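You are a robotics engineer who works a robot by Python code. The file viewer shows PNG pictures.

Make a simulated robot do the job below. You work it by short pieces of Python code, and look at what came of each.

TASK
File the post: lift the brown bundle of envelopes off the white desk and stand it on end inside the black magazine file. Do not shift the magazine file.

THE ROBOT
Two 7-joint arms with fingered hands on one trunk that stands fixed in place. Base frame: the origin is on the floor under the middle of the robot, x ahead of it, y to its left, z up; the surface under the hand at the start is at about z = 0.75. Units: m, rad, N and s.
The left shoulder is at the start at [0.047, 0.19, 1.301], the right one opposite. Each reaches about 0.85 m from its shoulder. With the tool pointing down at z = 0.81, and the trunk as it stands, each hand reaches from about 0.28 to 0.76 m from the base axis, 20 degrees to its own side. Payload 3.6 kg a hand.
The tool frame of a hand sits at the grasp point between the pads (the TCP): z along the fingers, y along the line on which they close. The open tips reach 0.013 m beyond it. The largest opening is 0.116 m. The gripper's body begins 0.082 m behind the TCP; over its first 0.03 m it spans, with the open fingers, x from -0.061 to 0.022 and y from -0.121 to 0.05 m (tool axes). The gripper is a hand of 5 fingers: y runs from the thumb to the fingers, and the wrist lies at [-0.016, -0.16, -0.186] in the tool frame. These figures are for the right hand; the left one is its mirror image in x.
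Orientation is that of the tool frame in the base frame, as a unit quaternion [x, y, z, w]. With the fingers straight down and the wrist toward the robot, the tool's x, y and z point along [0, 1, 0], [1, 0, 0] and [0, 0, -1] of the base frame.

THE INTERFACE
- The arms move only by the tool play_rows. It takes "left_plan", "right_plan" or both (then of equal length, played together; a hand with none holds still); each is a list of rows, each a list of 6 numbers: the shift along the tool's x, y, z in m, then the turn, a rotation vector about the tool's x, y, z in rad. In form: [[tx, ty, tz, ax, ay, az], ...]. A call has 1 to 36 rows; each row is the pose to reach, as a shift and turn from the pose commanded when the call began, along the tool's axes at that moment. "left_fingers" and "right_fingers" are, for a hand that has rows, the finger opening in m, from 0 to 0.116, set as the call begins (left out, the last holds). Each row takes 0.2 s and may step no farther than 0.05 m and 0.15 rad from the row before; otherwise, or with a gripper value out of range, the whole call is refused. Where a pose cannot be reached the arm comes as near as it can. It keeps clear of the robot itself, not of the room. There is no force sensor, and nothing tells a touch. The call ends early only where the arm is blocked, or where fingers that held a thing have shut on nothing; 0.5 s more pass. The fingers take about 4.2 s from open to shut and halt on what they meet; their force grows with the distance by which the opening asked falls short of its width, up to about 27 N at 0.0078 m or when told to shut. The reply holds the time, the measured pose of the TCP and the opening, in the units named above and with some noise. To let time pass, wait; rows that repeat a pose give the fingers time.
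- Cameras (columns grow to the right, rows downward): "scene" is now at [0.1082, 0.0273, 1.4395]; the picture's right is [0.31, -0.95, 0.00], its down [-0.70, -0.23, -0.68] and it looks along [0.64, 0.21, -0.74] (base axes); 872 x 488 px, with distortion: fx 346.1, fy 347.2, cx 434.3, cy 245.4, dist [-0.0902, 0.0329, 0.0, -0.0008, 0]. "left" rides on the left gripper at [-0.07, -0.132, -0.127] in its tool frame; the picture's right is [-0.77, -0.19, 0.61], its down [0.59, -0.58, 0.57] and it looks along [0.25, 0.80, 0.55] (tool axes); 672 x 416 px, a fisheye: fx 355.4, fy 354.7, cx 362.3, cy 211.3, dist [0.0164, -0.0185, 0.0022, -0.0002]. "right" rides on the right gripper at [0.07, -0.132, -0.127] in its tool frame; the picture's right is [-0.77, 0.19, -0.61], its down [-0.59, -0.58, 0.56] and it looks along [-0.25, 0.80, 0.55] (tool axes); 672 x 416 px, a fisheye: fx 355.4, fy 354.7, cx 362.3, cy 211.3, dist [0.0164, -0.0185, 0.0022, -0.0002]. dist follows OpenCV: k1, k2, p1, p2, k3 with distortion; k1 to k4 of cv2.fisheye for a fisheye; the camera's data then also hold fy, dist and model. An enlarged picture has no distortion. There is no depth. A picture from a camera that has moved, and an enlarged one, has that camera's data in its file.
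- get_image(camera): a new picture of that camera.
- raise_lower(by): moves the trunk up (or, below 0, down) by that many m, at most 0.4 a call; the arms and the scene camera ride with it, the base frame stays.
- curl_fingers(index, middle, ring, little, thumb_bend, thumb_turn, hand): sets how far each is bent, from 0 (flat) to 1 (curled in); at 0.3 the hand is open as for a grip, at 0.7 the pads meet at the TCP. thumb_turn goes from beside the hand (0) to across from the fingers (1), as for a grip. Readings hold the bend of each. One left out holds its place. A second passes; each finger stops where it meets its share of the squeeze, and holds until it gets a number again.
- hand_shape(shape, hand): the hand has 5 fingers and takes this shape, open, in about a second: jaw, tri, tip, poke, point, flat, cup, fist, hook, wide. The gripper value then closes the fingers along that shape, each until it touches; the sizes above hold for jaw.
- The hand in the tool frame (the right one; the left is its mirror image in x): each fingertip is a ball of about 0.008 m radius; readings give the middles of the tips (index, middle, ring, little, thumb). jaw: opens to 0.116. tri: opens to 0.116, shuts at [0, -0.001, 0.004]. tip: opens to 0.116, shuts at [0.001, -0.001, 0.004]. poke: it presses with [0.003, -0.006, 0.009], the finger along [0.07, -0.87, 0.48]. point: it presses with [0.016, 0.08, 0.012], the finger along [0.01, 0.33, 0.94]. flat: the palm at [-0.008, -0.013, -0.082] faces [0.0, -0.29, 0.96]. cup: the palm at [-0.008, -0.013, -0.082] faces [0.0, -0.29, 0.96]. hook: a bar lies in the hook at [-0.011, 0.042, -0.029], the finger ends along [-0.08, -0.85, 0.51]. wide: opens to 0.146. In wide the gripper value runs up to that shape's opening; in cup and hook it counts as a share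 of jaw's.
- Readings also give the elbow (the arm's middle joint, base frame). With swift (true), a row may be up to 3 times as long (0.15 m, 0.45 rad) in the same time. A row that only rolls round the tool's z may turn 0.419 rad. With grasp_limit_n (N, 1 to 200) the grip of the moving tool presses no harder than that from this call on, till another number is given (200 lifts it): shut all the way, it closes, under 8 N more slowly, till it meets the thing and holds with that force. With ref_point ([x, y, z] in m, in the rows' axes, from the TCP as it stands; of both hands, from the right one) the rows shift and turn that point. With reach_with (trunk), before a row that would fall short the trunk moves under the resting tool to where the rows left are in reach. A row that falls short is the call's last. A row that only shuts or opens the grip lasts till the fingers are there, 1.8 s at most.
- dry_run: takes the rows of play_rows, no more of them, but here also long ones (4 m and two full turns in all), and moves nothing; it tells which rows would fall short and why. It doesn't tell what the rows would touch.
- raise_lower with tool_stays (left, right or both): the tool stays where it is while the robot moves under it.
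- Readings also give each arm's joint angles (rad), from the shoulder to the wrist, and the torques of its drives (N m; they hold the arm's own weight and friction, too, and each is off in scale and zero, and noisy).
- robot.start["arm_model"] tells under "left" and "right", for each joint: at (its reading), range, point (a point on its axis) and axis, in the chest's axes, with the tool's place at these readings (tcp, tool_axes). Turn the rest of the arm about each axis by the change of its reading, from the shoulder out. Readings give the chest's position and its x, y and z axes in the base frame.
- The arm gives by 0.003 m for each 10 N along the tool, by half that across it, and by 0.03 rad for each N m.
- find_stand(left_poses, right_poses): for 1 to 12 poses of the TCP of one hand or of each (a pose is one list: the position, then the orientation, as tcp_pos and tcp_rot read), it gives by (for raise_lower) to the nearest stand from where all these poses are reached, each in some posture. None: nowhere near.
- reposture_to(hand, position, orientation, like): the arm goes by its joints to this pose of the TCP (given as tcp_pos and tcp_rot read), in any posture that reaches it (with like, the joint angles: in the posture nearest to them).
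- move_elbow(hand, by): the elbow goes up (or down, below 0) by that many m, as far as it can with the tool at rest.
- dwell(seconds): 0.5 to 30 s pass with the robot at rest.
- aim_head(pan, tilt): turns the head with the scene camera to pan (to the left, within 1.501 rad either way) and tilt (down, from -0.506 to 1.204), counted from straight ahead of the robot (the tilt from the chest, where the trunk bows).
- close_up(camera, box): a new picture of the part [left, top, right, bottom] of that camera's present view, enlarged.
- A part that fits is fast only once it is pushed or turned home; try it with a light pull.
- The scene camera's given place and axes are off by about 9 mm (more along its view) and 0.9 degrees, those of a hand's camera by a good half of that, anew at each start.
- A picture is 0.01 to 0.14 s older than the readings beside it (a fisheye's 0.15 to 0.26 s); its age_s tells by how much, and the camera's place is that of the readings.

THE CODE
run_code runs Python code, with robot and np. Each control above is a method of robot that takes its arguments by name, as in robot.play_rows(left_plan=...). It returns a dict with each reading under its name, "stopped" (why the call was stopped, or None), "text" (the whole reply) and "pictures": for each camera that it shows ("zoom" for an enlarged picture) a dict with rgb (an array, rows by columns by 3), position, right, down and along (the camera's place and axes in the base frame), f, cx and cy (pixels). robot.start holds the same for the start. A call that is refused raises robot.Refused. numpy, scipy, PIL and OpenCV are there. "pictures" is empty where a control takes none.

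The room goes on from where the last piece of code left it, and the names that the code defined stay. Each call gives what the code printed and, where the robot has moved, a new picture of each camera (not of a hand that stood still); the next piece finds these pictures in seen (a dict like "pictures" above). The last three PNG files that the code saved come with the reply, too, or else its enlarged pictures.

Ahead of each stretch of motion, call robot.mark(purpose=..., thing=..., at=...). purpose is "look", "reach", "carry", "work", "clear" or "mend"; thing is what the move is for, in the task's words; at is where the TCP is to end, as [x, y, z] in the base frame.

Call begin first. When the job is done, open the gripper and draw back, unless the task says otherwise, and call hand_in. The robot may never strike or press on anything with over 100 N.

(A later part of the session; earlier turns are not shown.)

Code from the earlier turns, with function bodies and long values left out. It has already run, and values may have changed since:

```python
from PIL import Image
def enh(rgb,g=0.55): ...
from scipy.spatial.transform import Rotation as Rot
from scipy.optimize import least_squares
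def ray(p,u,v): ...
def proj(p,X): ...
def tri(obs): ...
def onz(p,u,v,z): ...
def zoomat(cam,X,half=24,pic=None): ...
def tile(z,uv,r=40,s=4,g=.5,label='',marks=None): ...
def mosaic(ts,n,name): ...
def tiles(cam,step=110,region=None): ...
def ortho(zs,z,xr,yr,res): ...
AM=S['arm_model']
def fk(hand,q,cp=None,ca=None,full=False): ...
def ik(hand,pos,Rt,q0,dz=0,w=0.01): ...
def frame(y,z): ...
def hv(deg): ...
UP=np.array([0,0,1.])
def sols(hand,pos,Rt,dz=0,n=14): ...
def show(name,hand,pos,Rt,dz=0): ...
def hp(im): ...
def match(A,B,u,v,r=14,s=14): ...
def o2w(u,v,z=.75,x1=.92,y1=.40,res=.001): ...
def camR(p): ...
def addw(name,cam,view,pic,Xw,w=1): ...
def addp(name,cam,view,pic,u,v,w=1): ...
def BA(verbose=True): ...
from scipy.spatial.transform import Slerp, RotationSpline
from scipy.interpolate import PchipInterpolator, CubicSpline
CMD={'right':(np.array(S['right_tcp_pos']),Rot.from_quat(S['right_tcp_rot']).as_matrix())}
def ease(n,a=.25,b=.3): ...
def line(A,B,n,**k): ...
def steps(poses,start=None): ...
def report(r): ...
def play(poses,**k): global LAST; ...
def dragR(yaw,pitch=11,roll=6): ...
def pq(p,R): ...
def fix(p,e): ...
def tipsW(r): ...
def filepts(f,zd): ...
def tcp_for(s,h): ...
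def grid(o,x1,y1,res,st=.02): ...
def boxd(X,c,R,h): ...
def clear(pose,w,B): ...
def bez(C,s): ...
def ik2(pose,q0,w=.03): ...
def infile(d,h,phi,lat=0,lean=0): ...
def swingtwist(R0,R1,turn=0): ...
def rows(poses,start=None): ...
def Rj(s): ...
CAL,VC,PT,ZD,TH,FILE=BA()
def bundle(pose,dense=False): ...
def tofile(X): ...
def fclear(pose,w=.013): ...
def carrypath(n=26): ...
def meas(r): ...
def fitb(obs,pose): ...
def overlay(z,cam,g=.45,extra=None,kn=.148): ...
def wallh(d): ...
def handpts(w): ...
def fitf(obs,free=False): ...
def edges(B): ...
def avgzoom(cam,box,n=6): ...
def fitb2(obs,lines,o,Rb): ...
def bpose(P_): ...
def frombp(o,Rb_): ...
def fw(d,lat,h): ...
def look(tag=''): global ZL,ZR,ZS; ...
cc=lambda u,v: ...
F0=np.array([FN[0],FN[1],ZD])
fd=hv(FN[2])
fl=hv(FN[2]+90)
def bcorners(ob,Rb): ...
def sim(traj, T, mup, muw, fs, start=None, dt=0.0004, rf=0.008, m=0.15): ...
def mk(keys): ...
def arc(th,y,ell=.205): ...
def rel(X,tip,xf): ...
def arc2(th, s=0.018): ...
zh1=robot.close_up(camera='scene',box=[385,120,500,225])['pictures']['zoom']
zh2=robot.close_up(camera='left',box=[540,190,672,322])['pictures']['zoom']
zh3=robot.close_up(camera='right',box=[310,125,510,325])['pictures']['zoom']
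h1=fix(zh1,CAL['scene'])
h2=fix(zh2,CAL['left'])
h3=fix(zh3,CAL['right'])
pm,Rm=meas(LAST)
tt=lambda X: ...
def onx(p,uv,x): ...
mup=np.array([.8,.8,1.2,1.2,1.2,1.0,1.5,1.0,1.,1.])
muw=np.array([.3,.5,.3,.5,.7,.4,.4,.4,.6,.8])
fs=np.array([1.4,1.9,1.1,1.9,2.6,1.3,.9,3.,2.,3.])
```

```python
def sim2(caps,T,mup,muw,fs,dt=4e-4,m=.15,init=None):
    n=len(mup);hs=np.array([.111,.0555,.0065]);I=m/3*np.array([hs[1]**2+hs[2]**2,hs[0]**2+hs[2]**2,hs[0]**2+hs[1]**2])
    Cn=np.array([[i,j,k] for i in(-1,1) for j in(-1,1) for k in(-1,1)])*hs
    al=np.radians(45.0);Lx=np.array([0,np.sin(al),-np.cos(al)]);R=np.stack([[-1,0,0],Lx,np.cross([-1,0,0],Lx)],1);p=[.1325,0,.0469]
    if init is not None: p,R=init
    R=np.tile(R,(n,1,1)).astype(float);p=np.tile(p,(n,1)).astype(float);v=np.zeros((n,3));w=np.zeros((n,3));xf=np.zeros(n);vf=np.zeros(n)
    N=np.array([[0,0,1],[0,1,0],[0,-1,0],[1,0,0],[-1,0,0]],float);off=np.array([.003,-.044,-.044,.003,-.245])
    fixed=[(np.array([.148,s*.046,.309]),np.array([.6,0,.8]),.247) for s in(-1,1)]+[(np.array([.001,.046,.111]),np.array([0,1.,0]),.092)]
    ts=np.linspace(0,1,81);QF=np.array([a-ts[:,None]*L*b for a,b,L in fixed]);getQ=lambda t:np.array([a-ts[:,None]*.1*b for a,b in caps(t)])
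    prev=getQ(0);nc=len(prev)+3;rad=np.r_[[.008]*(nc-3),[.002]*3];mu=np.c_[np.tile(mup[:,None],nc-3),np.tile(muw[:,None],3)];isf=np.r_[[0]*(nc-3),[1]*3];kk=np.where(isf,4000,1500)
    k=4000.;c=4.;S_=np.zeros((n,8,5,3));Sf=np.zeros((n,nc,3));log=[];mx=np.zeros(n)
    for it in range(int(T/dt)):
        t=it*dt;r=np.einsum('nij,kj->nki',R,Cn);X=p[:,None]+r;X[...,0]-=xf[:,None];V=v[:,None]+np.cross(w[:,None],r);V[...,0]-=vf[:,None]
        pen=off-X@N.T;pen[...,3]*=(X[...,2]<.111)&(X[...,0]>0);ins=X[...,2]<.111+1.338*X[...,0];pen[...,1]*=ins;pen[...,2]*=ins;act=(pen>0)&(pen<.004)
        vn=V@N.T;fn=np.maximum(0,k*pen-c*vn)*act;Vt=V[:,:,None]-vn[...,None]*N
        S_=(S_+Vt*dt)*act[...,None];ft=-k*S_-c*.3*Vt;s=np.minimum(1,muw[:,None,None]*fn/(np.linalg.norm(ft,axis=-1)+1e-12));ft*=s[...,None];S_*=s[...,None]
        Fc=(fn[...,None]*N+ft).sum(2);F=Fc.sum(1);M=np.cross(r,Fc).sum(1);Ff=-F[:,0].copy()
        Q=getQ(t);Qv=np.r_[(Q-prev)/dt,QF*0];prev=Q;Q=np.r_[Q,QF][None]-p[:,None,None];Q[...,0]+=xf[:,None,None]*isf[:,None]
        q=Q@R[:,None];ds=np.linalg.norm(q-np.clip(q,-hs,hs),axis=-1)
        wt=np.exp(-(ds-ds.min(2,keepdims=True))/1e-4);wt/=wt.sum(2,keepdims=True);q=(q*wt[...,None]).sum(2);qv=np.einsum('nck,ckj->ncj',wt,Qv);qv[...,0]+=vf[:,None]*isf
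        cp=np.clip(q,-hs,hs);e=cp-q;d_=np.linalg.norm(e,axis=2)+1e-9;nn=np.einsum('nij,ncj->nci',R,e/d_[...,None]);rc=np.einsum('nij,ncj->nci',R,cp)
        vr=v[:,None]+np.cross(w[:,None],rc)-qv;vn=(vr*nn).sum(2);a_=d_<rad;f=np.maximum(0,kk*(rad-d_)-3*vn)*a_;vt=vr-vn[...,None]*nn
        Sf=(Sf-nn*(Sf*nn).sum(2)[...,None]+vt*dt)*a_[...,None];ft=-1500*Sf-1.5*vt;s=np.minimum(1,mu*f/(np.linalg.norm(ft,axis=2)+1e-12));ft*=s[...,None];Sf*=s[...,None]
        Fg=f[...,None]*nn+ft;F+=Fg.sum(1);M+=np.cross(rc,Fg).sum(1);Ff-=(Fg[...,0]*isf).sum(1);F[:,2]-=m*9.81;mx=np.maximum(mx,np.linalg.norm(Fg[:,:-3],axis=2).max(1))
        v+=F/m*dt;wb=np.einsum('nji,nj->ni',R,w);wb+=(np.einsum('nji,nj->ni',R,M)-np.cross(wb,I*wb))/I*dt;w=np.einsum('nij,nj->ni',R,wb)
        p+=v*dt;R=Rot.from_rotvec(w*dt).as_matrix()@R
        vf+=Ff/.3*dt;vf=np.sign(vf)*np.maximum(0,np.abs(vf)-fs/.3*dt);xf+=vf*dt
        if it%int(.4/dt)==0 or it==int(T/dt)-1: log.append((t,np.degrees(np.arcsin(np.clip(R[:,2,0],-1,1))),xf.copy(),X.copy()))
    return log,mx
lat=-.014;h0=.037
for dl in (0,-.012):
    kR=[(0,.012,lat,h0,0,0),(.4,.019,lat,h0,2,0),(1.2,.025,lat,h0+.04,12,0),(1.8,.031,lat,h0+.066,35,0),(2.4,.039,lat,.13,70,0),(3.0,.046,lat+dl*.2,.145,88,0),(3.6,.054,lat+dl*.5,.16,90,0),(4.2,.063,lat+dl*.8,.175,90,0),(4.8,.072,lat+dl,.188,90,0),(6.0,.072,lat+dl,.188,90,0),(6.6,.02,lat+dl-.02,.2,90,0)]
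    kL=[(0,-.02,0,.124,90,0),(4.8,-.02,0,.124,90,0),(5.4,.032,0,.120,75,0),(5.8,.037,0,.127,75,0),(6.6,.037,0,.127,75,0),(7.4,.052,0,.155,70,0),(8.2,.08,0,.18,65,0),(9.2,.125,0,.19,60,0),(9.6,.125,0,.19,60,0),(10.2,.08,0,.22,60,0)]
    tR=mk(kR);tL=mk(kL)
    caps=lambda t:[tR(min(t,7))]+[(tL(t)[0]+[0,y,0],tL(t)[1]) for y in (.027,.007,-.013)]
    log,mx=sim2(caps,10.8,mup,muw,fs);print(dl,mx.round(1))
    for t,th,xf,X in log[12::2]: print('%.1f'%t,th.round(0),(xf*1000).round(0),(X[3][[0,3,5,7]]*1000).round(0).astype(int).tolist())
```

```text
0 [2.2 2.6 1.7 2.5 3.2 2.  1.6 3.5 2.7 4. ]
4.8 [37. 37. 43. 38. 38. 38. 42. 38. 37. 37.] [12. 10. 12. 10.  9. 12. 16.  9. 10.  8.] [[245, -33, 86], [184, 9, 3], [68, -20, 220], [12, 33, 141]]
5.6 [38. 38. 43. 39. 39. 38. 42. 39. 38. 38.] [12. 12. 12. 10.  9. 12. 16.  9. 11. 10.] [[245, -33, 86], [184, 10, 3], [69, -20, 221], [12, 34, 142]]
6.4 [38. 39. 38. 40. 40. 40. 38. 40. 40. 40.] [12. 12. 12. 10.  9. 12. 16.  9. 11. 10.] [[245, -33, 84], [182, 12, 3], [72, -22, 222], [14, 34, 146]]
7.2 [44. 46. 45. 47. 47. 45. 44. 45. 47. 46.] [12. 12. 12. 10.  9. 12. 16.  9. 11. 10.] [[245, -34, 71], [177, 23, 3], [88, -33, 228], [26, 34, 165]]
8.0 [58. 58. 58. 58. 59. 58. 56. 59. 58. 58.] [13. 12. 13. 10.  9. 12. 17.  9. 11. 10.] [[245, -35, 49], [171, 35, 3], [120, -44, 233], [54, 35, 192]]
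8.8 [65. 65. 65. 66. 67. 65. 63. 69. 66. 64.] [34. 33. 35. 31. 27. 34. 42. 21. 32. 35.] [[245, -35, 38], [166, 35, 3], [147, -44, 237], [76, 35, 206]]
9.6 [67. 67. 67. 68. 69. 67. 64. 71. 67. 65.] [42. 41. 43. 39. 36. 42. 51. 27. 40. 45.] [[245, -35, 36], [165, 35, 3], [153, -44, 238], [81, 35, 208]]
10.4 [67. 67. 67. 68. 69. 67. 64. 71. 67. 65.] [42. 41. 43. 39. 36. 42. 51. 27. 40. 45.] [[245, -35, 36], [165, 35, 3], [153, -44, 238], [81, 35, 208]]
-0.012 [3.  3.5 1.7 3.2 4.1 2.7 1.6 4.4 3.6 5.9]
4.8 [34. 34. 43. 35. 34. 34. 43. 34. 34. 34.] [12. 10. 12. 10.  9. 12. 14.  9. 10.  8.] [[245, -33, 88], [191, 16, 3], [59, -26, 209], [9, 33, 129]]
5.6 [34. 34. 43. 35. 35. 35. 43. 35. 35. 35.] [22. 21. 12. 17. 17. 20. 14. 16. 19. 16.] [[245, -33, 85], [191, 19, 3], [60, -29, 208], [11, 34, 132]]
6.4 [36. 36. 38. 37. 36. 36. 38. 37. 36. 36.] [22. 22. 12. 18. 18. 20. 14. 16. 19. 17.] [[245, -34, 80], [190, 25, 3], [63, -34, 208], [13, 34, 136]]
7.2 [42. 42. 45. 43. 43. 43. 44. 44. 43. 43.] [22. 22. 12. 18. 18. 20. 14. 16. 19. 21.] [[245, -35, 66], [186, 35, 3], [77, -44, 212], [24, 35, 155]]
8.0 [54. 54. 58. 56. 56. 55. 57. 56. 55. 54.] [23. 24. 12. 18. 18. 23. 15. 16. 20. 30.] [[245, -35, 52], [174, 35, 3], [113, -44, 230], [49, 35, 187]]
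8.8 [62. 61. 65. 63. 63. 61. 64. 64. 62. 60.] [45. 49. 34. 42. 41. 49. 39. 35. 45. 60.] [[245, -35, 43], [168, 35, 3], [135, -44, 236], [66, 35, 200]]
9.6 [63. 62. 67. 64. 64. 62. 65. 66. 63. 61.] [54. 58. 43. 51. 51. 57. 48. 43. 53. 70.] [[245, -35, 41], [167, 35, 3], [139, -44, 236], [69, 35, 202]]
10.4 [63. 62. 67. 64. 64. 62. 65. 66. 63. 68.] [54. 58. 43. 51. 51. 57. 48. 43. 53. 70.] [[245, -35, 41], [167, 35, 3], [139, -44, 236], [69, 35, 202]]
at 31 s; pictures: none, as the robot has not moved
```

```python
FT=np.array([.03,.92,.39]);FT/=np.linalg.norm(FT);TIP=np.array([.015,.115,-.039])
def fpose(tip,alpha,psi=0,lean=0,roll=0,hand='right',tipt=None,ft=None):
    # fingertip centre in the file frame; alpha: slant from straight down toward the back; psi: heading to the left; lean: tip toward the left
    mir=np.array([1 if hand=='right' else -1,1,1]);ft=(FT if ft is None else ft)*mir;tipt=(TIP if tipt is None else tipt)*mir
    A=frame([0,-.39,.92],ft);B=frame([-1,0,0],[0,0,-1])
    Rr=(Rot.from_euler('z',psi,degrees=True)*Rot.from_euler('y',-alpha,degrees=True)*Rot.from_euler('x',lean,degrees=True)*Rot.from_euler('z',roll,degrees=True)).as_matrix()
    R=np.stack([fd,fl,UP],1)@Rr@B@A.T
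    return (fw(*tip)-R@tipt,R)
def wrist(P_,hand): return P_[0]+P_[1]@np.array([.016*(1 if hand=='left' else -1),-.16,-.186])
for sh in (0,.06):
    print('file shift',sh)
    for nm,P_,h in (('R0',fpose((.012+sh,-.016,.039),0,0,-12),'right'),('R0up',fpose((.012+sh,-.01,.13),0,0,-12),'right'),('R1',fpose((.072+sh,-.014,.188),85,30),'right'),
                ('L0',fpose((.0+sh,-.01,.125),75,-20,hand='left'),'left'),('L0b',fpose((.0+sh,-.01,.125),85,-20,hand='left'),'left'),('L1',fpose((.12+sh,-.01,.2),75,-8,hand='left'),'left')):
        print(' ',nm,wrist(P_,h).round(3),robot.find_stand(**{h+'_poses':[pq(*P_)]})['text'])
        for dz in (-.1,0):
            ss=sols(h,*P_,dz,n=6);print('     ',dz,[(s[0],s[1].round(2).tolist(),s[2].round(2).tolist()) for s in ss[:1]+sorted(ss,key=lambda s:-s[3])[:1]])
```

```text
file shift 0
  R0 [0.462 0.17  1.095] by: -0.2
      -0.1 [(0, [1.31, -0.03, -1.07, 0.99, 1.23, -1.99, 0.97], [0.33, -0.09, 1.1]), (3, [1.9, -0.04, -2.12, 0.99, -0.73, 1.36, -2.33], [0.33, -0.04, 1.24])]
      0 [(0, [1.14, -0.19, -0.99, 0.69, 0.9, -1.84, 0.76], [0.29, -0.06, 1.15]), (3, [1.47, -0.13, -1.79, 0.7, -1.31, 1.5, -2.31], [0.32, -0.05, 1.22])]
  R0up [0.46  0.176 1.186] by: -0.1
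      -0.1 [(0, [1.56, 0.07, -1.18, 1.07, 1.58, -1.99, 1.07], [0.35, -0.09, 1.18]), (1, [1.95, 0.1, -1.84, 1.07, -0.88, 1.57, -2.23], [0.33, -0.07, 1.28])]
      0 [(0, [1.28, -0.06, -1.04, 0.95, 1.17, -1.99, 0.95], [0.32, -0.08, 1.19]), (1, [1.4, -0.01, -1.25, 0.95, 1.42, -1.86, 0.98], [0.33, -0.08, 1.22])]
  R1 [ 0.307 -0.098  0.99 ] by: 0.0
      -0.1 [(0, [0.52, 0.72, -0.99, 2.11, 0.09, -0.69, 0.77], [0.19, -0.36, 0.98]), (1, [0.19, 0.38, -0.59, 2.09, 0.39, -0.82, 0.04], [0.11, -0.29, 0.9])]
      0 [(0, [0.35, 0.58, -0.98, 1.82, -0.04, -0.42, 0.68], [0.15, -0.34, 1.04]), (4, [0.17, 0.42, -0.73, 1.81, 0.34, -0.46, 0.06], [0.1, -0.3, 1.0])]
  L0 [0.143 0.164 0.98 ] by: 0.0
      -0.1 [(0, [-0.46, 0.46, -0.49, 2.49, -0.35, -0.99, 0.61], [-0.1, 0.31, 0.93]), (4, [-0.7, -0.27, -0.17, 2.48, 0.09, -0.87, -0.42], [-0.14, 0.09, 0.94])]
      0 [(0, [-0.36, 0.61, -0.69, 2.15, -0.64, -0.82, 1.1], [-0.07, 0.35, 1.04]), (0, [-0.36, 0.61, -0.69, 2.15, -0.64, -0.82, 1.1], [-0.07, 0.35, 1.04])]
  L0b [0.128 0.165 0.927] by: 0.0
      -0.1 [(0, [-0.25, 0.81, -0.85, 2.35, -0.83, -1.0, 1.33], [-0.03, 0.4, 0.97]), (0, [-0.25, 0.81, -0.85, 2.35, -0.83, -1.0, 1.33], [-0.03, 0.4, 0.97])]
      0 [(0, [-0.01, 0.82, -1.19, 1.98, -1.03, -1.07, 1.79], [0.03, 0.4, 1.06]), (3, [-0.57, 0.21, -0.37, 1.95, -0.86, -0.27, 0.93], [-0.13, 0.24, 1.03])]
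  L1 [0.256 0.136 1.055] by: 0.0
      -0.1 [(0, [0.28, 0.71, -0.68, 2.43, -0.16, -1.63, 1.1], [0.13, 0.38, 0.96]), (1, [-0.04, 0.07, -0.28, 2.41, -0.35, -1.42, 0.35], [0.04, 0.21, 0.88])]
      0 [(0, [0.11, 0.65, -0.75, 2.18, -0.37, -1.32, 1.18], [0.08, 0.36, 1.03]), (5, [-0.21, 0.03, -0.28, 2.16, -0.4, -1.02, 0.42], [-0.02, 0.2, 0.98])]
file shift 0.06
  R0 [0.52  0.187 1.095] by: -0.2
      -0.1 [(0, [1.53, -0.31, -0.85, 0.2, 0.97, -1.82, 0.52], [0.29, 0.01, 1.15]), (3, [1.62, -0.29, -1.68, 0.2, -1.29, 1.73, -2.61], [0.29, 0.01, 1.15])]
      0 []
  R0up [0.518 0.192 1.186] by: None
      -0.1 [(0, [1.67, -0.2, -1.01, 0.37, 1.28, -1.99, 0.62], [0.31, -0.01, 1.19]), (2, [1.77, -0.17, -1.51, 0.38, -1.31, 1.88, -2.51], [0.31, -0.01, 1.21])]
      0 []
  R1 [ 0.364 -0.081  0.99 ] by: 0.0
      -0.1 [(0, [0.64, 0.64, -0.98, 1.9, 0.21, -0.62, 0.7], [0.23, -0.34, 0.99]), (5, [0.3, 0.24, -0.49, 1.89, 0.49, -0.83, -0.12], [0.14, -0.25, 0.9])]
      0 [(0, [0.49, 0.51, -0.98, 1.62, 0.09, -0.37, 0.63], [0.19, -0.31, 1.05]), (0, [0.49, 0.51, -0.98, 1.62, 0.09, -0.37, 0.63], [0.19, -0.31, 1.05])]
  L0 [0.2   0.181 0.98 ] by: 0.0
      -0.1 [(0, [-0.17, 0.69, -0.55, 2.4, -0.25, -1.1, 0.87], [-0.01, 0.38, 0.94]), (3, [-0.35, 0.27, -0.28, 2.39, -0.12, -1.0, 0.32], [-0.07, 0.27, 0.9])]
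      0 [(0, [-0.32, 0.43, -0.45, 2.06, -0.36, -0.71, 0.72], [-0.06, 0.31, 1.01]), (0, [-0.32, 0.43, -0.45, 2.06, -0.36, -0.71, 0.72], [-0.06, 0.31, 1.01])]
  L0b [0.186 0.182 0.927] by: 0.0
      -0.1 [(0, [-0.41, 0.33, -0.35, 2.25, -0.35, -0.65, 0.56], [-0.09, 0.28, 0.91]), (1, [-0.48, 0.04, -0.18, 2.24, -0.02, -0.59, 0.0], [-0.1, 0.19, 0.91])]
      0 [(0, [-0.06, 0.74, -0.92, 1.9, -0.93, -0.84, 1.64], [0.02, 0.39, 1.05]), (2, [-0.32, 0.44, -0.52, 1.89, -0.86, -0.5, 1.22], [-0.06, 0.31, 1.02])]
  L1 [0.313 0.153 1.055] by: 0.0
      -0.1 [(0, [0.34, 0.7, -0.58, 2.26, -0.05, -1.5, 1.03], [0.15, 0.37, 0.96]), (4, [0.13, 0.13, -0.19, 2.24, -0.24, -1.4, 0.38], [0.09, 0.23, 0.89])]
      0 [(0, [0.19, 0.61, -0.64, 2.03, -0.26, -1.22, 1.09], [0.11, 0.36, 1.03]), (5, [0.05, 0.34, -0.39, 2.02, -0.3, -1.12, 0.74], [0.06, 0.29, 0.99])]
at 31 s; pictures: scene
```

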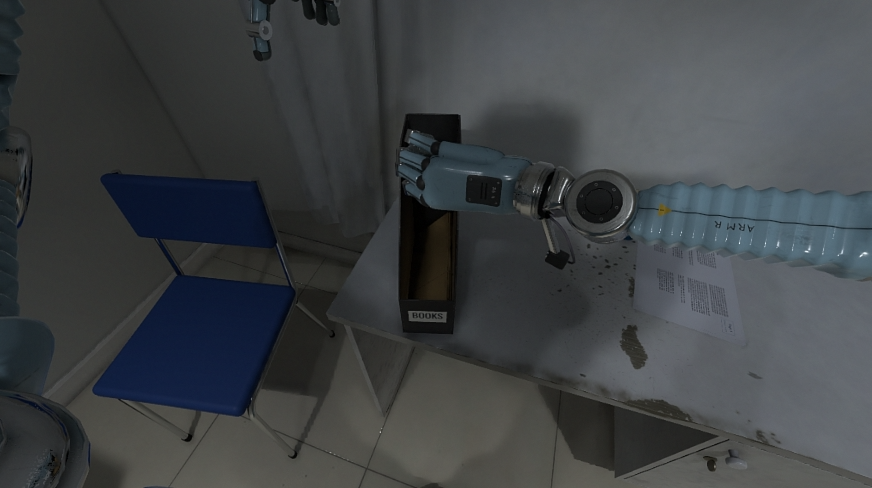

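```python
def mk3(keys):
    K=np.array(keys,float);f=PchipInterpolator(K[:,0],K[:,1:]);tt=np.arange(0,20,4e-4);Y=f(np.minimum(tt,K[-1,0]));Y[:,3:]/=np.linalg.norm(Y[:,3:],axis=1)[:,None]
    return lambda t:(Y[int(round(t/4e-4)),:3],Y[int(round(t/4e-4)),3:])
lat=-.015;h0=.038
kL=[(0,.012,lat,h0,0,0),(.4,.019,lat,h0,2,0),(1.2,.025,lat,h0+.04,12,0),(1.8,.031,lat,h0+.066,35,0),(2.4,.039,lat,.13,65,0),(3.0,.046,lat,.145,78,0),(3.6,.054,lat,.16,80,0),(4.2,.063,lat,.176,80,0),(5.6,.063,lat,.176,80,0),(6.2,.02,lat,.182,80,0),(6.6,-.03,lat+.03,.2,80,0)]
tL=mk(kL)
for top in ((.07,.183,.095,.2,.12,.205),(.06,.185,.085,.207,.115,.215),(.08,.17,.10,.18,.125,.185)):
    kR=[(0,-.005,-.04,.165,.3,.7,-.64),(4.2,-.005,-.04,.165,.3,.7,-.64),(5.0,.036,.034,.100,.35,.7,-.6),(5.5,.041,.034,.112,.4,.7,-.55),(6.6,.041,.034,.112,.4,.7,-.55),(7.4,.049,.034,.15,.65,.6,-.4),(8.2,top[0],.034,top[1],.75,.5,-.35),(9.0,top[2],.034,top[3],.8,.45,-.35),(9.8,top[4],.034,top[5],.8,.4,-.4),(10.4,.08,.01,.23,.8,.4,-.4)]
    tR=mk3(kR)
    log,mx=sim2(lambda t:[tL(min(t,7)),tR(t)],11.2,mup,muw,fs);print(top,mx.round(1))
    for t,th,xf,X in log[10::2]: print('%.1f'%t,th.round(0),(xf*1000).round(0),(X[3][[0,3,5,7]]*1000).round(0).astype(int).tolist())
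```

```text
(0.07, 0.183, 0.095, 0.2, 0.12, 0.205) [2.  2.5 1.7 3.2 3.2 2.  1.6 3.5 2.6 3.7]
4.0 [34. 34. 37. 34. 34. 34. 36. 35. 34. 34.] [12. 10. 12. 10.  9. 11. 16.  8. 10.  8.] [[245, -33, 88], [191, 16, 3], [58, -26, 208], [9, 34, 129]]
4.8 [35. 35. 38. 35. 35. 35. 37. 35. 35. 35.] [12. 10. 12. 10.  9. 11. 16.  8. 10.  8.] [[245, -33, 88], [190, 15, 3], [60, -25, 211], [10, 34, 131]]
5.6 [37. 37. 38. 37. 38. 37. 37. 38. 37. 37.] [12. 10. 12. 10.  9. 11. 16.  8. 10.  8.] [[245, -33, 84], [187, 18, 3], [64, -29, 213], [12, 33, 138]]
6.4 [36. 37. 36. 37. 38. 37. 36. 37. 37. 38.] [12. 10. 12. 10.  9. 11. 16.  8. 10.  8.] [[245, -33, 84], [187, 18, 3], [64, -29, 213], [12, 33, 138]]
7.2 [44. 45. 44. 46. 47. 44. 44. 45. 46. 46.] [12. 10. 12. 10.  9. 11. 16.  8. 10.  8.] [[241, -35, 64], [179, 35, 3], [80, -44, 216], [24, 35, 162]]
8.0 [58. 58. 58. 58. 59. 58. 56. 59. 58. 59.] [12. 10. 12. 10.  9. 11. 16.  8. 10.  8.] [[245, -35, 49], [171, 35, 3], [119, -44, 232], [53, 35, 191]]
8.8 [68. 68. 68. 68. 69. 68. 67. 69. 68. 69.] [12. 10. 12. 10.  9. 11. 16.  8. 10.  8.] [[245, -35, 35], [164, 35, 3], [154, -44, 238], [82, 35, 209]]
9.6 [77. 75. 77. 74. 75. 73. 72. 78. 74. 75.] [12. 16. 12. 19. 17. 22. 29.  8. 20. 16.] [[245, -35, 26], [162, 35, 3], [176, -44, 238], [101, 35, 216]]
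10.4 [78. 76. 78. 75. 76. 75. 73. 79. 75. 76.] [12. 16. 12. 20. 18. 23. 30.  8. 20. 16.] [[245, -35, 25], [161, 35, 3], [180, -44, 237], [105, 35, 218]]
11.2 [78. 76. 78. 75. 76. 75. 73. 79. 75. 76.] [12. 16. 12. 20. 18. 23. 30.  8. 20. 16.] [[245, -35, 25], [161, 35, 3], [180, -44, 237], [105, 35, 218]]
(0.06, 0.185, 0.085, 0.207, 0.115, 0.215) [2.  2.5 1.7 3.1 3.7 2.  1.6 3.5 2.6 3.7]
4.0 [34. 34. 37. 34. 34. 34. 36. 35. 34. 34.] [12. 10. 12. 10.  9. 11. 16.  8. 10.  8.] [[245, -33, 88], [191, 16, 3], [58, -26, 208], [9, 34, 129]]
4.8 [35. 35. 38. 35. 35. 35. 37. 35. 35. 35.] [12. 10. 12. 10.  9. 11. 16.  8. 10.  8.] [[245, -33, 88], [190, 15, 3], [60, -25, 211], [10, 34, 131]]
5.6 [37. 37. 38. 37. 38. 37. 37. 38. 37. 37.] [12. 10. 12. 10.  9. 11. 16.  8. 10.  8.] [[245, -33, 84], [187, 18, 3], [64, -29, 213], [12, 33, 138]]
6.4 [36. 37. 36. 37. 38. 37. 36. 37. 37. 38.] [12. 10. 12. 10.  9. 11. 16.  8. 10.  8.] [[245, -33, 84], [187, 18, 3], [64, -29, 213], [12, 33, 138]]
7.2 [44. 45. 44. 46. 47. 45. 44. 45. 46. 46.] [12. 10. 12. 10.  9. 11. 16.  8. 10.  8.] [[242, -35, 64], [179, 35, 3], [80, -44, 216], [24, 35, 162]]
8.0 [56. 56. 56. 56. 57. 56. 55. 57. 56. 57.] [12. 10. 12. 10.  9. 11. 16.  8. 10.  8.] [[245, -35, 52], [173, 35, 3], [113, -44, 230], [49, 35, 187]]
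8.8 [65. 66. 65. 66. 66. 66. 64. 66. 66. 66.] [12. 10. 12. 10.  9. 11. 16.  8. 10.  8.] [[245, -35, 38], [165, 35, 3], [146, -44, 237], [75, 35, 206]]
9.6 [76. 75. 76. 74. 74. 73. 71. 77. 73. 75.] [12. 13. 12. 19. 16. 20. 29.  8. 20. 14.] [[245, -35, 27], [162, 35, 3], [174, -44, 238], [99, 35, 216]]
10.4 [77. 76. 77. 75. 76. 74. 72. 78. 75. 76.] [12. 13. 12. 20. 17. 21. 30.  8. 20. 15.] [[245, -35, 26], [161, 35, 3], [178, -44, 237], [103, 35, 217]]
11.2 [77. 76. 77. 75. 76. 74. 72. 78. 75. 76.] [12. 13. 12. 20. 17. 21. 30.  8. 20. 15.] [[245, -35, 26], [161, 35, 3], [178, -44, 237], [103, 35, 217]]
(0.08, 0.17, 0.1, 0.18, 0.125, 0.185) [2.  2.6 1.7 3.  3.4 2.  1.6 3.5 2.6 3.8]
4.0 [34. 34. 37. 34. 34. 34. 36. 35. 34. 34.] [12. 10. 12. 10.  9. 11. 16.  8. 10.  8.] [[245, -33, 88], [191, 16, 3], [58, -26, 208], [9, 34, 129]]
4.8 [35. 35. 38. 35. 35. 35. 37. 35. 35. 35.] [12. 10. 12. 10.  9. 11. 16.  8. 10.  8.] [[245, -33, 88], [190, 15, 3], [60, -25, 211], [10, 34, 131]]
5.6 [37. 37. 38. 37. 38. 37. 37. 38. 37. 37.] [12. 10. 12. 10.  9. 11. 16.  8. 10.  8.] [[245, -33, 84], [187, 18, 3], [64, -29, 213], [12, 33, 138]]
6.4 [36. 37. 36. 37. 38. 37. 36. 37. 37. 38.] [12. 10. 12. 10.  9. 11. 16.  8. 10.  8.] [[245, -33, 84], [187, 18, 3], [64, -29, 213], [12, 33, 138]]
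7.2 [45. 45. 45. 46. 48. 45. 44. 46. 46. 46.] [12. 10. 12. 10.  9. 11. 16.  8. 10.  8.] [[242, -35, 63], [179, 35, 3], [81, -44, 217], [25, 35, 163]]
8.0 [56. 56. 55. 56. 59. 55. 54. 58. 56. 56.] [18. 16. 21. 16.  9. 20. 25. 10. 16. 15.] [[245, -35, 51], [173, 35, 3], [114, -44, 231], [50, 35, 187]]
8.8 [64. 63. 62. 63. 63. 62. 60. 66. 63. 60.] [22. 23. 29. 24. 20. 28. 35. 15. 23. 27.] [[245, -35, 43], [168, 35, 3], [136, -44, 236], [67, 35, 200]]
9.6 [67. 67. 65. 66. 65. 65. 63. 70. 67. 63.] [41. 42. 48. 44. 42. 48. 55. 32. 42. 49.] [[245, -35, 38], [166, 35, 3], [147, -44, 237], [76, 35, 206]]
10.4 [68. 68. 66. 68. 68. 66. 64. 71. 68. 66.] [41. 42. 49. 44. 43. 49. 55. 32. 42. 50.] [[245, -35, 36], [164, 35, 3], [152, -44, 238], [80, 35, 208]]
11.2 [68. 68. 66. 68. 68. 66. 64. 71. 68. 66.] [41. 42. 49. 44. 43. 49. 55. 32. 42. 50.] [[245, -35, 36], [164, 35, 3], [152, -44, 238], [80, 35, 208]]
at 31 s; pictures: none, as the robot has not moved
```

```python
CMD['right']=meas(LAST)
def measL(r): return (np.array(r['left_tcp_pos']),Rot.from_quat(r['left_tcp_rot']).as_matrix())
stg=fpose((.03,-.15,.17),30,0,45)
p0=CMD['right'][0];nout=-.8*fd+.6*UP
sl=Slerp([0,1],Rot.from_matrix([CMD['right'][1],stg[1]]))
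path=[(bez([p0,p0+nout*.11,stg[0]+UP*.05+fl*.05,stg[0]],s),sl(min(1,s**1.5)).as_matrix()) for s in ease(14)]
print(stg[0],steps(path),[round(float(fclear(P_,min(.1,.01+.012*(i+1)))[1]),3) for i,P_ in enumerate(path)])
d=robot.dry_run(right_plan=rows(path))['text'];print(d)
q=np.array(LAST['right_joint angles'])
for P_ in path: q,pts=ik2(P_,q)
print(q,pts[3],wrist(stg,'right'))
```

```text
[ 0.4282 -0.1008  0.9252] (np.float64(0.03586220429127363), 0.26789738190944545) [0.022, 0.033, 0.052, 0.073, 0.09, 0.089, 0.085, 0.083, 0.086, 0.095, 0.104, 0.114, 0.121, 0.123]
every row is in reach
right fingertips at the last pose, as now bent (base frame): [[0.422, -0.095, 0.927], [0.432, -0.106, 0.917], [0.446, -0.113, 0.907], [0.466, -0.123, 0.907], [0.423, -0.107, 0.927]]
[ 2.0183  0.9358 -2.5656  1.6781  0.2553  0.7373  2.1002] [ 0.3234 -0.3208  1.3334] [ 0.4923 -0.2513  1.1087]
at 31 s; pictures: scene
```

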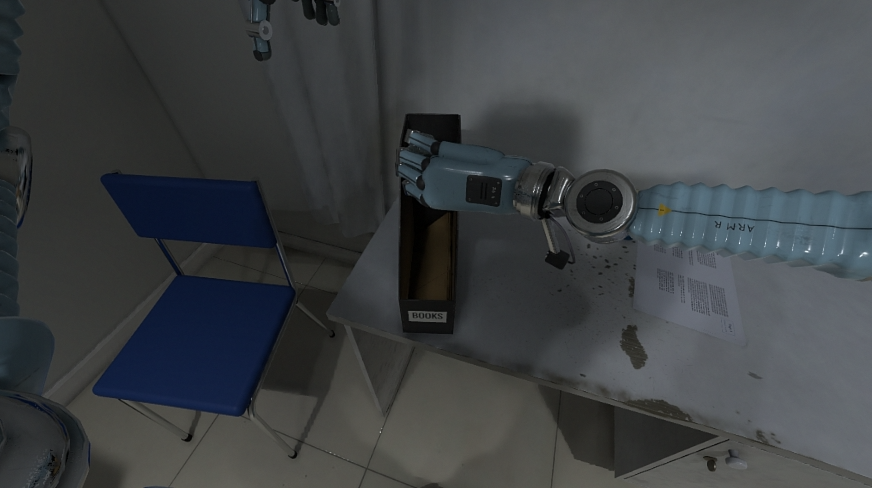

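```python
def ikh(hand,pose,q0,w=.03):
    rg=np.array(AM[hand]['range']);cp=LAST['chest position'];ca=LAST['chest axes'];q0=np.clip(np.array(q0,float),rg[:,0]+1e-3,rg[:,1]-1e-3)
    def f(q):
        p,R=fk(hand,q,cp,ca);return np.r_[(p-pose[0])*10,Rot.from_matrix(R@pose[1].T).as_rotvec()*2,w*(q-q0)]
    r=least_squares(f,q0,bounds=(rg[:,0],rg[:,1]));return r.x,fk(hand,r.x,cp,ca,True)[2],np.linalg.norm(r.fun[:6])
out=(p0+nout*.06-fl*.01,CMD['right'][1]);qo=ikh('right',out,LAST['right_joint angles'])[0];print(qo)
qs,pts,e=ikh('right',stg,[1.2,1.,-1.2,1.7,1.5,-1.2,.5],.02);print(qs,pts[3],e)
for s in np.linspace(0,1,11):
    P_=fk('right',qo+(qs-qo)*s,LAST['chest position'],LAST['chest axes']);print(P_[0].round(3),round(fclear(P_,.09)[1],3))
q=qs
print('right sequence')
for P_ in [fpose((.07,-.04,.165),28,0,45),fpose((.105,.034,.1),30,0,45),fpose((.12,.034,.15),58,0,37),fpose((.145,.034,.183),65,0,30),fpose((.2,.034,.205),65,0,24)]:
    q,pts,e=ikh('right',P_,q);print(q.round(2),pts[3].round(2),round(e,3))
print('left sequence');q=np.array(LAST['left_joint angles']);LS=measL(LAST)
La=fpose((.01,-.016,.15),0,hand='left')
for P_ in line(LS,La,8,a=.01,b=.01)+[fpose((.01,-.016,.04),0,hand='left'),fpose((.075,-.016,.04),0,hand='left'),fpose((.09,-.016,.105),35,-5,hand='left'),fpose((.10,-.016,.13),65,-10,roll=-30,hand='left'),fpose((.125,-.016,.176),80,-10,roll=-50,hand='left'),fpose((.02,.03,.2),75,-20,roll=-50,hand='left')]:
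    q,pts,e=ikh('left',P_,q);print(P_[0].round(3),q.round(2),pts[3].round(2),round(e,3),'wrist',wrist(P_,'left').round(2),'x',tofile(F0+P_[1][:,0])[0].round(2))
```

```text
[ 1.6241  0.9836 -1.6399  2.1284 -0.7334 -0.2816  0.9821]
[ 0.9504  1.0947 -0.9008  1.6868  1.9766 -1.1993 -0.0156] [ 0.2594 -0.4223  1.1258] 0.00027938442103121915
[0.49  0.132 1.084] 0.07
[0.538 0.106 1.085] 0.056
[0.58  0.069 1.073] 0.007
[0.61  0.026 1.047] 0.025
[ 0.623 -0.018  1.012] 0.069
[ 0.617 -0.057  0.973] 0.113
[ 0.594 -0.086  0.936] 0.143
[ 0.557 -0.104  0.908] 0.156
[ 0.513 -0.11   0.895] 0.154
[ 0.468 -0.107  0.901] 0.14
[ 0.428 -0.101  0.925] 0.127
right sequence
[ 1.1   0.83 -1.01  1.63  1.84 -1.14  0.23] [ 0.32 -0.35  1.11] 0.0
[ 1.1   0.57 -1.11  1.41  1.71 -1.01  0.21] [ 0.34 -0.28  1.07] 0.0
[ 0.89  0.61 -0.98  1.84  0.92 -0.88  0.55] [ 0.29 -0.31  1.03] 0.001
[ 0.88  0.54 -0.95  1.91  0.63 -1.    0.72] [ 0.3  -0.29  1.02] 0.0
[ 1.01  0.43 -0.93  1.76  0.61 -1.09  0.77] [ 0.32 -0.25  1.04] 0.0
left sequence
[0.493 0.288 1.196] [ 1.01  1.26 -0.04  1.99  1.26 -1.89  0.71] [0.23 0.46 1.19] 0.0 wrist [0.36 0.3  1.4 ] x [ 0.25  0.97 -0.01]
[0.474 0.262 1.166] [ 1.06  1.2  -0.13  2.01  1.31 -1.99  0.84] [0.25 0.44 1.19] 0.0 wrist [0.37 0.28 1.39] x [ 0.21  0.98 -0.02]
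[0.456 0.237 1.136] [ 1.11  1.2  -0.27  2.01  1.42 -2.01  0.99] [0.26 0.44 1.19] 0.0 wrist [0.39 0.25 1.37] x [ 0.17  0.98 -0.03]
[0.437 0.211 1.106] [ 1.14  1.17 -0.4   2.01  1.51 -2.01  1.12] [0.27 0.43 1.19] 0.0 wrist [0.4  0.23 1.35] x [ 0.14  0.99 -0.03]
[0.419 0.185 1.077] [ 1.16  1.12 -0.51  1.99  1.58 -2.01  1.23] [0.28 0.42 1.18] 0.0 wrist [0.42 0.21 1.32] x [ 0.1   0.99 -0.02]
[0.401 0.16  1.047] [ 1.14  1.05 -0.59  1.97  1.64 -2.01  1.33] [0.29 0.4  1.17] 0.0 wrist [0.44 0.19 1.29] x [ 0.06  1.   -0.01]
[0.382 0.134 1.017] [ 1.11  0.97 -0.65  1.92  1.68 -2.    1.41] [0.3  0.39 1.14] 0.0 wrist [0.45 0.17 1.25] x [0.03 1.   0.01]
[0.364 0.109 0.988] [ 1.07  0.89 -0.7   1.87  1.71 -1.99  1.47] [0.31 0.37 1.12] 0.0 wrist [0.47 0.15 1.21] x [0.   1.   0.03]
[0.364 0.109 0.878] [ 0.91  0.84 -0.83  1.81  1.49 -1.82  1.33] [0.29 0.37 1.07] 0.0 wrist [0.47 0.15 1.1 ] x [0.   1.   0.03]
[0.427 0.127 0.878] [ 1.01  0.79 -0.85  1.52  1.47 -1.83  1.13] [0.31 0.35 1.09] 0.0 wrist [0.53 0.17 1.1 ] x [0.   1.   0.03]
[0.403 0.131 0.881] [ 0.86  0.94 -0.85  2.23  0.95 -1.76  1.46] [0.26 0.4  1.08] 0.001 wrist [0.37 0.13 1.12] x [0.07 1.   0.02]
[0.417 0.184 0.858] [ 0.87  0.99 -1.34  2.43  0.12 -1.83  1.23] [0.25 0.41 1.08] 0.001 wrist [0.27 0.12 1.04] x [0.33 0.82 0.47]
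[0.452 0.211 0.897] [ 0.98  0.94 -1.57  2.37 -0.21 -2.    1.03] [0.28 0.39 1.09] 0.0 wrist [0.26 0.11 1.01] x [0.21 0.61 0.76]
[0.348 0.243 0.93 ] [-0.69 -0.4  -0.26  2.51 -0.4  -0.52 -1.04] [-0.11  0.05  0.96] 0.517 wrist [0.15 0.18 1.06] x [0.38 0.55 0.75]
at 31 s; pictures: none, as the robot has not moved
```

```python
robot.mark(purpose='mend',thing='brown bundle of envelopes',at=[float(v) for v in stg[0]])
LAST=robot.raise_lower(by=.12);CMD['right']=meas(LAST);CMD['left']=measL(LAST);print(LAST['text'])
qo=np.array(LAST['right_joint angles'])
qs,pts,e=ikh('right',stg,[.9,1.,-1.,1.5,1.7,-.9,.1],.02);print(qs,pts[3],e)
for s in np.linspace(0,1,21):
    P_=fk('right',qo+(qs-qo)*s,LAST['chest position'],LAST['chest axes']);print(P_[0].round(3),round(fclear(P_,.008)[1],3))
p0=CMD['right'][0];sl=Slerp([0,1],Rot.from_matrix([CMD['right'][1],stg[1]]))
path=[(bez([p0,p0*.5+stg[0]*.5+UP*.05,stg[0]],s),sl(min(1,s)).as_matrix()) for s in ease(20,.2,.2)];print(steps(path));q=qo
for P_ in path[1::2]:
    q,pts,e=ikh('right',P_,q);print(q.round(2),pts[3].round(2),round(fclear(P_,.1)[1],3))
```

```text
t: 33.1
left_tcp_pos: [0.5106, 0.3129, 1.3438]
left_tcp_rot: [0.707, 0.707, 0.0, -0.001]
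left_gripper_width: 0.116
left_shape: jaw
left_bend: [0.3, 0.3, 0.3, 0.3, 0.3, 0.98]
left_fingertips: [[-0.0085, 0.0661, 0.0043], [0.0095, 0.0657, 0.0055], [0.0274, 0.0659, 0.0004], [0.0435, 0.0661, -0.0203], [-0.0009, -0.067, 0.0039]]
left_joint angles: [0.944, 1.318, -0.065, 1.908, 1.229, -1.684, 0.581]
left_joint torques: [13.1, 8.02, 6.45, -0.8, -0.69, 1.33, -0.07]
left_elbow: [0.1966, 0.4659, 1.3246]
right_tcp_pos: [0.5342, 0.1543, 1.1666]
right_tcp_rot: [-0.148, 0.787, 0.124, 0.586]
right_gripper_width: 0.0055
right_shape: jaw
right_bend: [0.72, 0.72, 0.71, 0.71, 0.65, 1.0]
right_fingertips: [[0.0076, 0.0013, 0.0032], [-0.0098, 0.0022, 0.003], [-0.0268, 0.005, -0.001], [-0.0441, 0.0069, -0.0158], [0.0006, -0.0147, 0.0013]]
right_joint angles: [1.297, 0.784, -1.374, 1.808, -0.274, -0.04, 0.347]
right_joint torques: [11.4, 6.2, 11.09, 2.12, -0.17, -0.4, 0.1]
right_elbow: [0.3269, -0.322, 1.2865]
trunk travel left (down, up): [-0.508, 0.255]
chest position: [0.0094, 0.001, 1.3156]
chest axes: [[0.9996, 0.0, -0.0281], [0.0, 1.0, -0.0003], [0.0281, 0.0003, 0.9996]]
head pan, tilt: [0.314, 0.829]
[ 0.8012  0.8762 -0.9955  1.3795  1.8967 -1.1245 -0.2627] [ 0.2485 -0.386   1.1872] 0.0002529520726155907
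[0.534 0.156 1.167] 0.103
[0.557 0.14  1.161] 0.089
[0.578 0.122 1.152] 0.074
[0.596 0.102 1.139] 0.065
[0.611 0.081 1.124] 0.057
[0.623 0.059 1.106] 0.054
[0.631 0.037 1.086] 0.053
[0.634 0.015 1.065] 0.06
[ 0.634 -0.006  1.043] 0.076
[ 0.629 -0.025  1.021] 0.092
[ 0.62  -0.043  1.   ] 0.107
[ 0.608 -0.059  0.98 ] 0.121
[ 0.593 -0.073  0.961] 0.133
[ 0.574 -0.084  0.945] 0.142
[ 0.554 -0.092  0.932] 0.149
[ 0.533 -0.098  0.921] 0.152
[ 0.511 -0.102  0.915] 0.151
[ 0.488 -0.104  0.912] 0.148
[ 0.467 -0.104  0.913] 0.145
[ 0.447 -0.103  0.917] 0.142
[ 0.428 -0.101  0.925] 0.142
(np.float64(0.02411584545789817), 0.13434591614320687)
[ 1.34  0.82 -1.42  1.85 -0.21 -0.08  0.4 ] [ 0.33 -0.33  1.3 ] 0.098
[ 1.43  0.9  -1.53  1.93 -0.04 -0.15  0.52] [ 0.32 -0.34  1.33] 0.097
[ 1.52  0.96 -1.66  1.98  0.15 -0.16  0.64] [ 0.32 -0.35  1.36] 0.095
[ 1.63  0.99 -1.81  1.99  0.32 -0.12  0.76] [ 0.31 -0.35  1.39] 0.079
[ 1.74  0.98 -2.    1.95  0.47 -0.02  0.9 ] [ 0.31 -0.34  1.41] 0.073
[ 1.84  0.93 -2.21  1.88  0.57  0.13  1.07] [ 0.31 -0.33  1.43] 0.074
[ 1.87  0.85 -2.39  1.77  0.61  0.32  1.28] [ 0.32 -0.31  1.43] 0.084
[ 1.82  0.75 -2.53  1.63  0.62  0.52  1.5 ] [ 0.34 -0.29  1.41] 0.097
[ 1.71  0.71 -2.57  1.46  0.52  0.68  1.76] [ 0.34 -0.29  1.38] 0.115
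[ 1.64  0.7  -2.57  1.37  0.48  0.75  1.86] [ 0.35 -0.29  1.36] 0.123
at 33 s; pictures: scene, right, left
```

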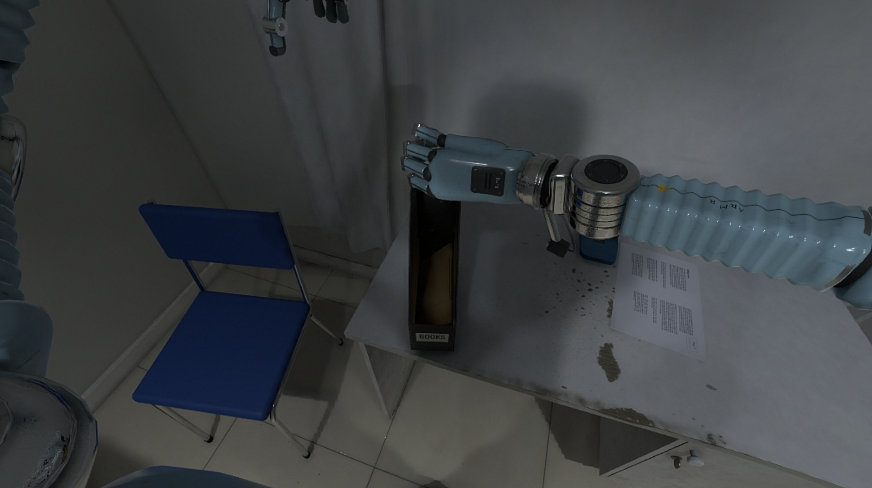

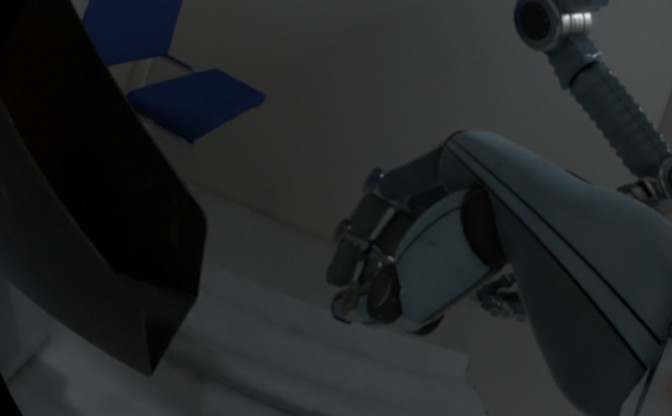

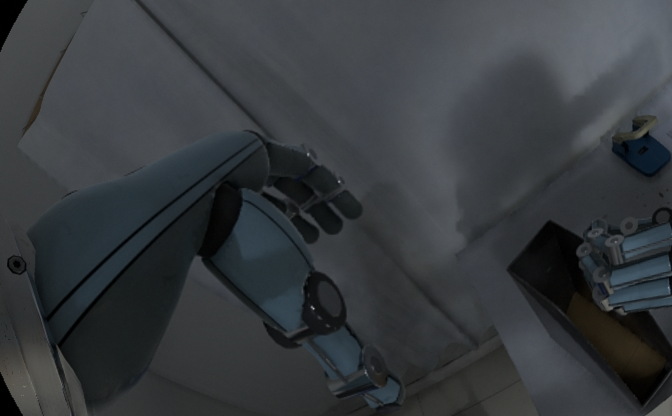

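```python
def jointlike(hand,q0,q1,R0,R1):
    g=lambda s:fk(hand,q0+(q1-q0)*s,LAST['chest position'],LAST['chest axes'])
    e0=Rot.from_matrix(R0@g(0)[1].T).as_rotvec();e1=Rot.from_matrix(R1@g(1)[1].T).as_rotvec()
    return lambda s:Rot.from_rotvec((1-s)*e0+s*e1).as_matrix()@g(s)[1]
fR=jointlike('right',qo,qs,CMD['right'][1],stg[1])
path=[(bez([p0,np.array([.58,.04,1.15]),np.array([.55,-.1,.95]),stg[0]],s),fR(s)) for s in ease(22,.2,.2)];print(steps(path));q=qo
for P_ in path: q,pts,e=ikh('right',P_,q)
cm=min(fclear(P_,.1)[1] for P_ in path);print(q.round(2),pts[3].round(2),cm)
d=robot.dry_run(right_plan=rows(path))['text'];print(d)
if 'every row' in d and cm>.05 and q[5]<0 and steps(path)[1]<.149:
    r=play(path,right_fingers=.1)
    LAST=robot.curl_fingers(hand='right',index=0,middle=1,ring=1,little=1);print(LAST['text'])
```

```text
(np.float64(0.02437991663412671), 0.13716727134830767)
[ 1.01  0.95 -1.37  1.38  2.19 -0.93 -0.38] [ 0.27 -0.39  1.24] 0.04642717241717423
every row is in reach
right fingertips at the last pose, as now bent (base frame): [[0.422, -0.093, 0.927], [0.432, -0.103, 0.916], [0.445, -0.112, 0.908], [0.466, -0.121, 0.908], [0.421, -0.11, 0.929]]
at 33 s; pictures: scene
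```

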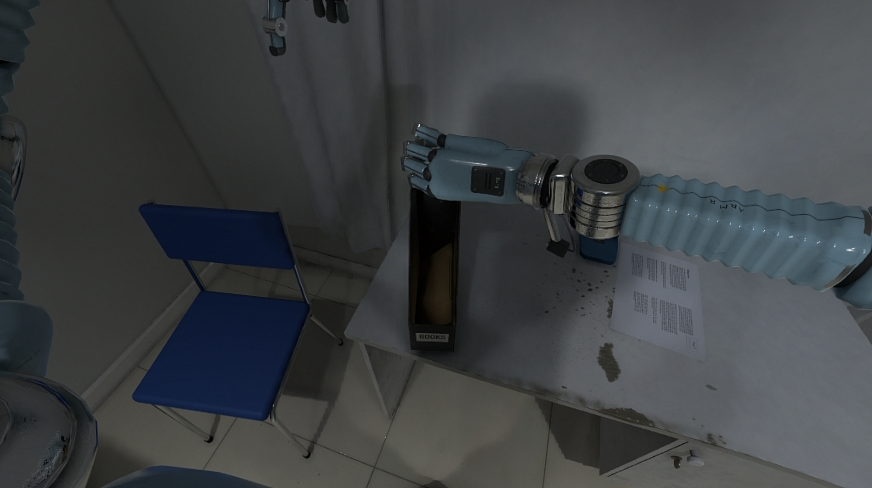

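```python
path=[(bez([p0,np.array([.55,.02,1.17]),np.array([.53,-.1,.96]),stg[0]],s),fR(s)) for s in ease(22,.2,.2)];q=qo
for P_ in path: q,pts,e=ikh('right',P_,q)
cm=min(fclear(P_,.1)[1] for P_ in path);print(q.round(2),pts[3].round(2),cm)
d=robot.dry_run(right_plan=rows(path))['text']
if 'every row' in d and cm>.05 and q[5]<0:
    r=play(path,right_fingers=.1)
    LAST=robot.curl_fingers(hand='right',index=0,middle=1,ring=1,little=1);print(LAST['text'])
```

```text
[ 1.01  0.95 -1.36  1.38  2.18 -0.94 -0.37] [ 0.27 -0.39  1.24] 0.0667589917537944
stopped None t 37.9 pos [0.4272, -0.0994, 0.9242] err [-0.001   0.0014 -0.001 ] roterr [ 0.0082  0.0029 -0.0007]
  right_gripper_width 0.1011
  right_bend [0.36, 0.36, 0.36, 0.36, 0.35, 0.98]
  right_fingertips [[0.007, 0.0581, 0.0043], [-0.0085, 0.057, 0.005], [-0.0269, 0.0583, 0.0], [-0.0441, 0.0611, -0.0161], [0.0, -0.0583, 0.0041]]
  right_joint angles [1.089, 0.955, -1.508, 1.379, 2.313, -0.876, -0.442]
  right_joint torques [11.39, 8.83, 9.13, 1.32, 0.38, 0.01, -0.16]
  right_elbow [0.2787, -0.3856, 1.2539]
  chest position [0.0089, 0.0007, 1.316]
t: 39.2
left_tcp_pos: [0.5097, 0.3149, 1.3447]
left_tcp_rot: [0.707, 0.707, 0.001, 0.0]
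left_gripper_width: 0.116
left_shape: jaw
left_bend: [0.3, 0.3, 0.3, 0.3, 0.3, 0.98]
left_fingertips: [[-0.0085, 0.0661, 0.0043], [0.0095, 0.0657, 0.0055], [0.0274, 0.0659, 0.0004], [0.0435, 0.0661, -0.0203], [-0.0009, -0.067, 0.0039]]
left_joint angles: [0.946, 1.318, -0.065, 1.908, 1.229, -1.684, 0.581]
left_joint torques: [12.57, 7.67, 6.22, -0.56, -0.74, 1.33, -0.02]
left_elbow: [0.1986, 0.4642, 1.3272]
right_tcp_pos: [0.4277, -0.0995, 0.9244]
right_tcp_rot: [0.308, 0.871, -0.088, -0.373]
right_gripper_width: 0.1433
right_shape: fingers
right_bend: [0.12, 0.65, 0.63, 0.55, 0.38, 0.98]
right_fingertips: [[0.0104, 0.0977, -0.0175], [-0.0116, 0.0153, 0.0015], [-0.0314, 0.0174, 0.0026], [-0.0515, 0.0287, -0.0036], [0.0, -0.0583, 0.0041]]
right_joint angles: [1.091, 0.955, -1.51, 1.381, 2.309, -0.874, -0.438]
right_joint torques: [11.0, 9.72, 9.07, 1.75, 0.35, -0.05, -0.17]
right_elbow: [0.2829, -0.3855, 1.2513]
trunk travel left (down, up): [-0.508, 0.255]
chest position: [0.0089, 0.0007, 1.316]
chest axes: [[0.9996, 0.0, -0.0276], [0.0, 1.0, -0.0001], [0.0276, 0.0001, 0.9996]]
head pan, tilt: [0.314, 0.829]
at 39 s; pictures: scene, right
```

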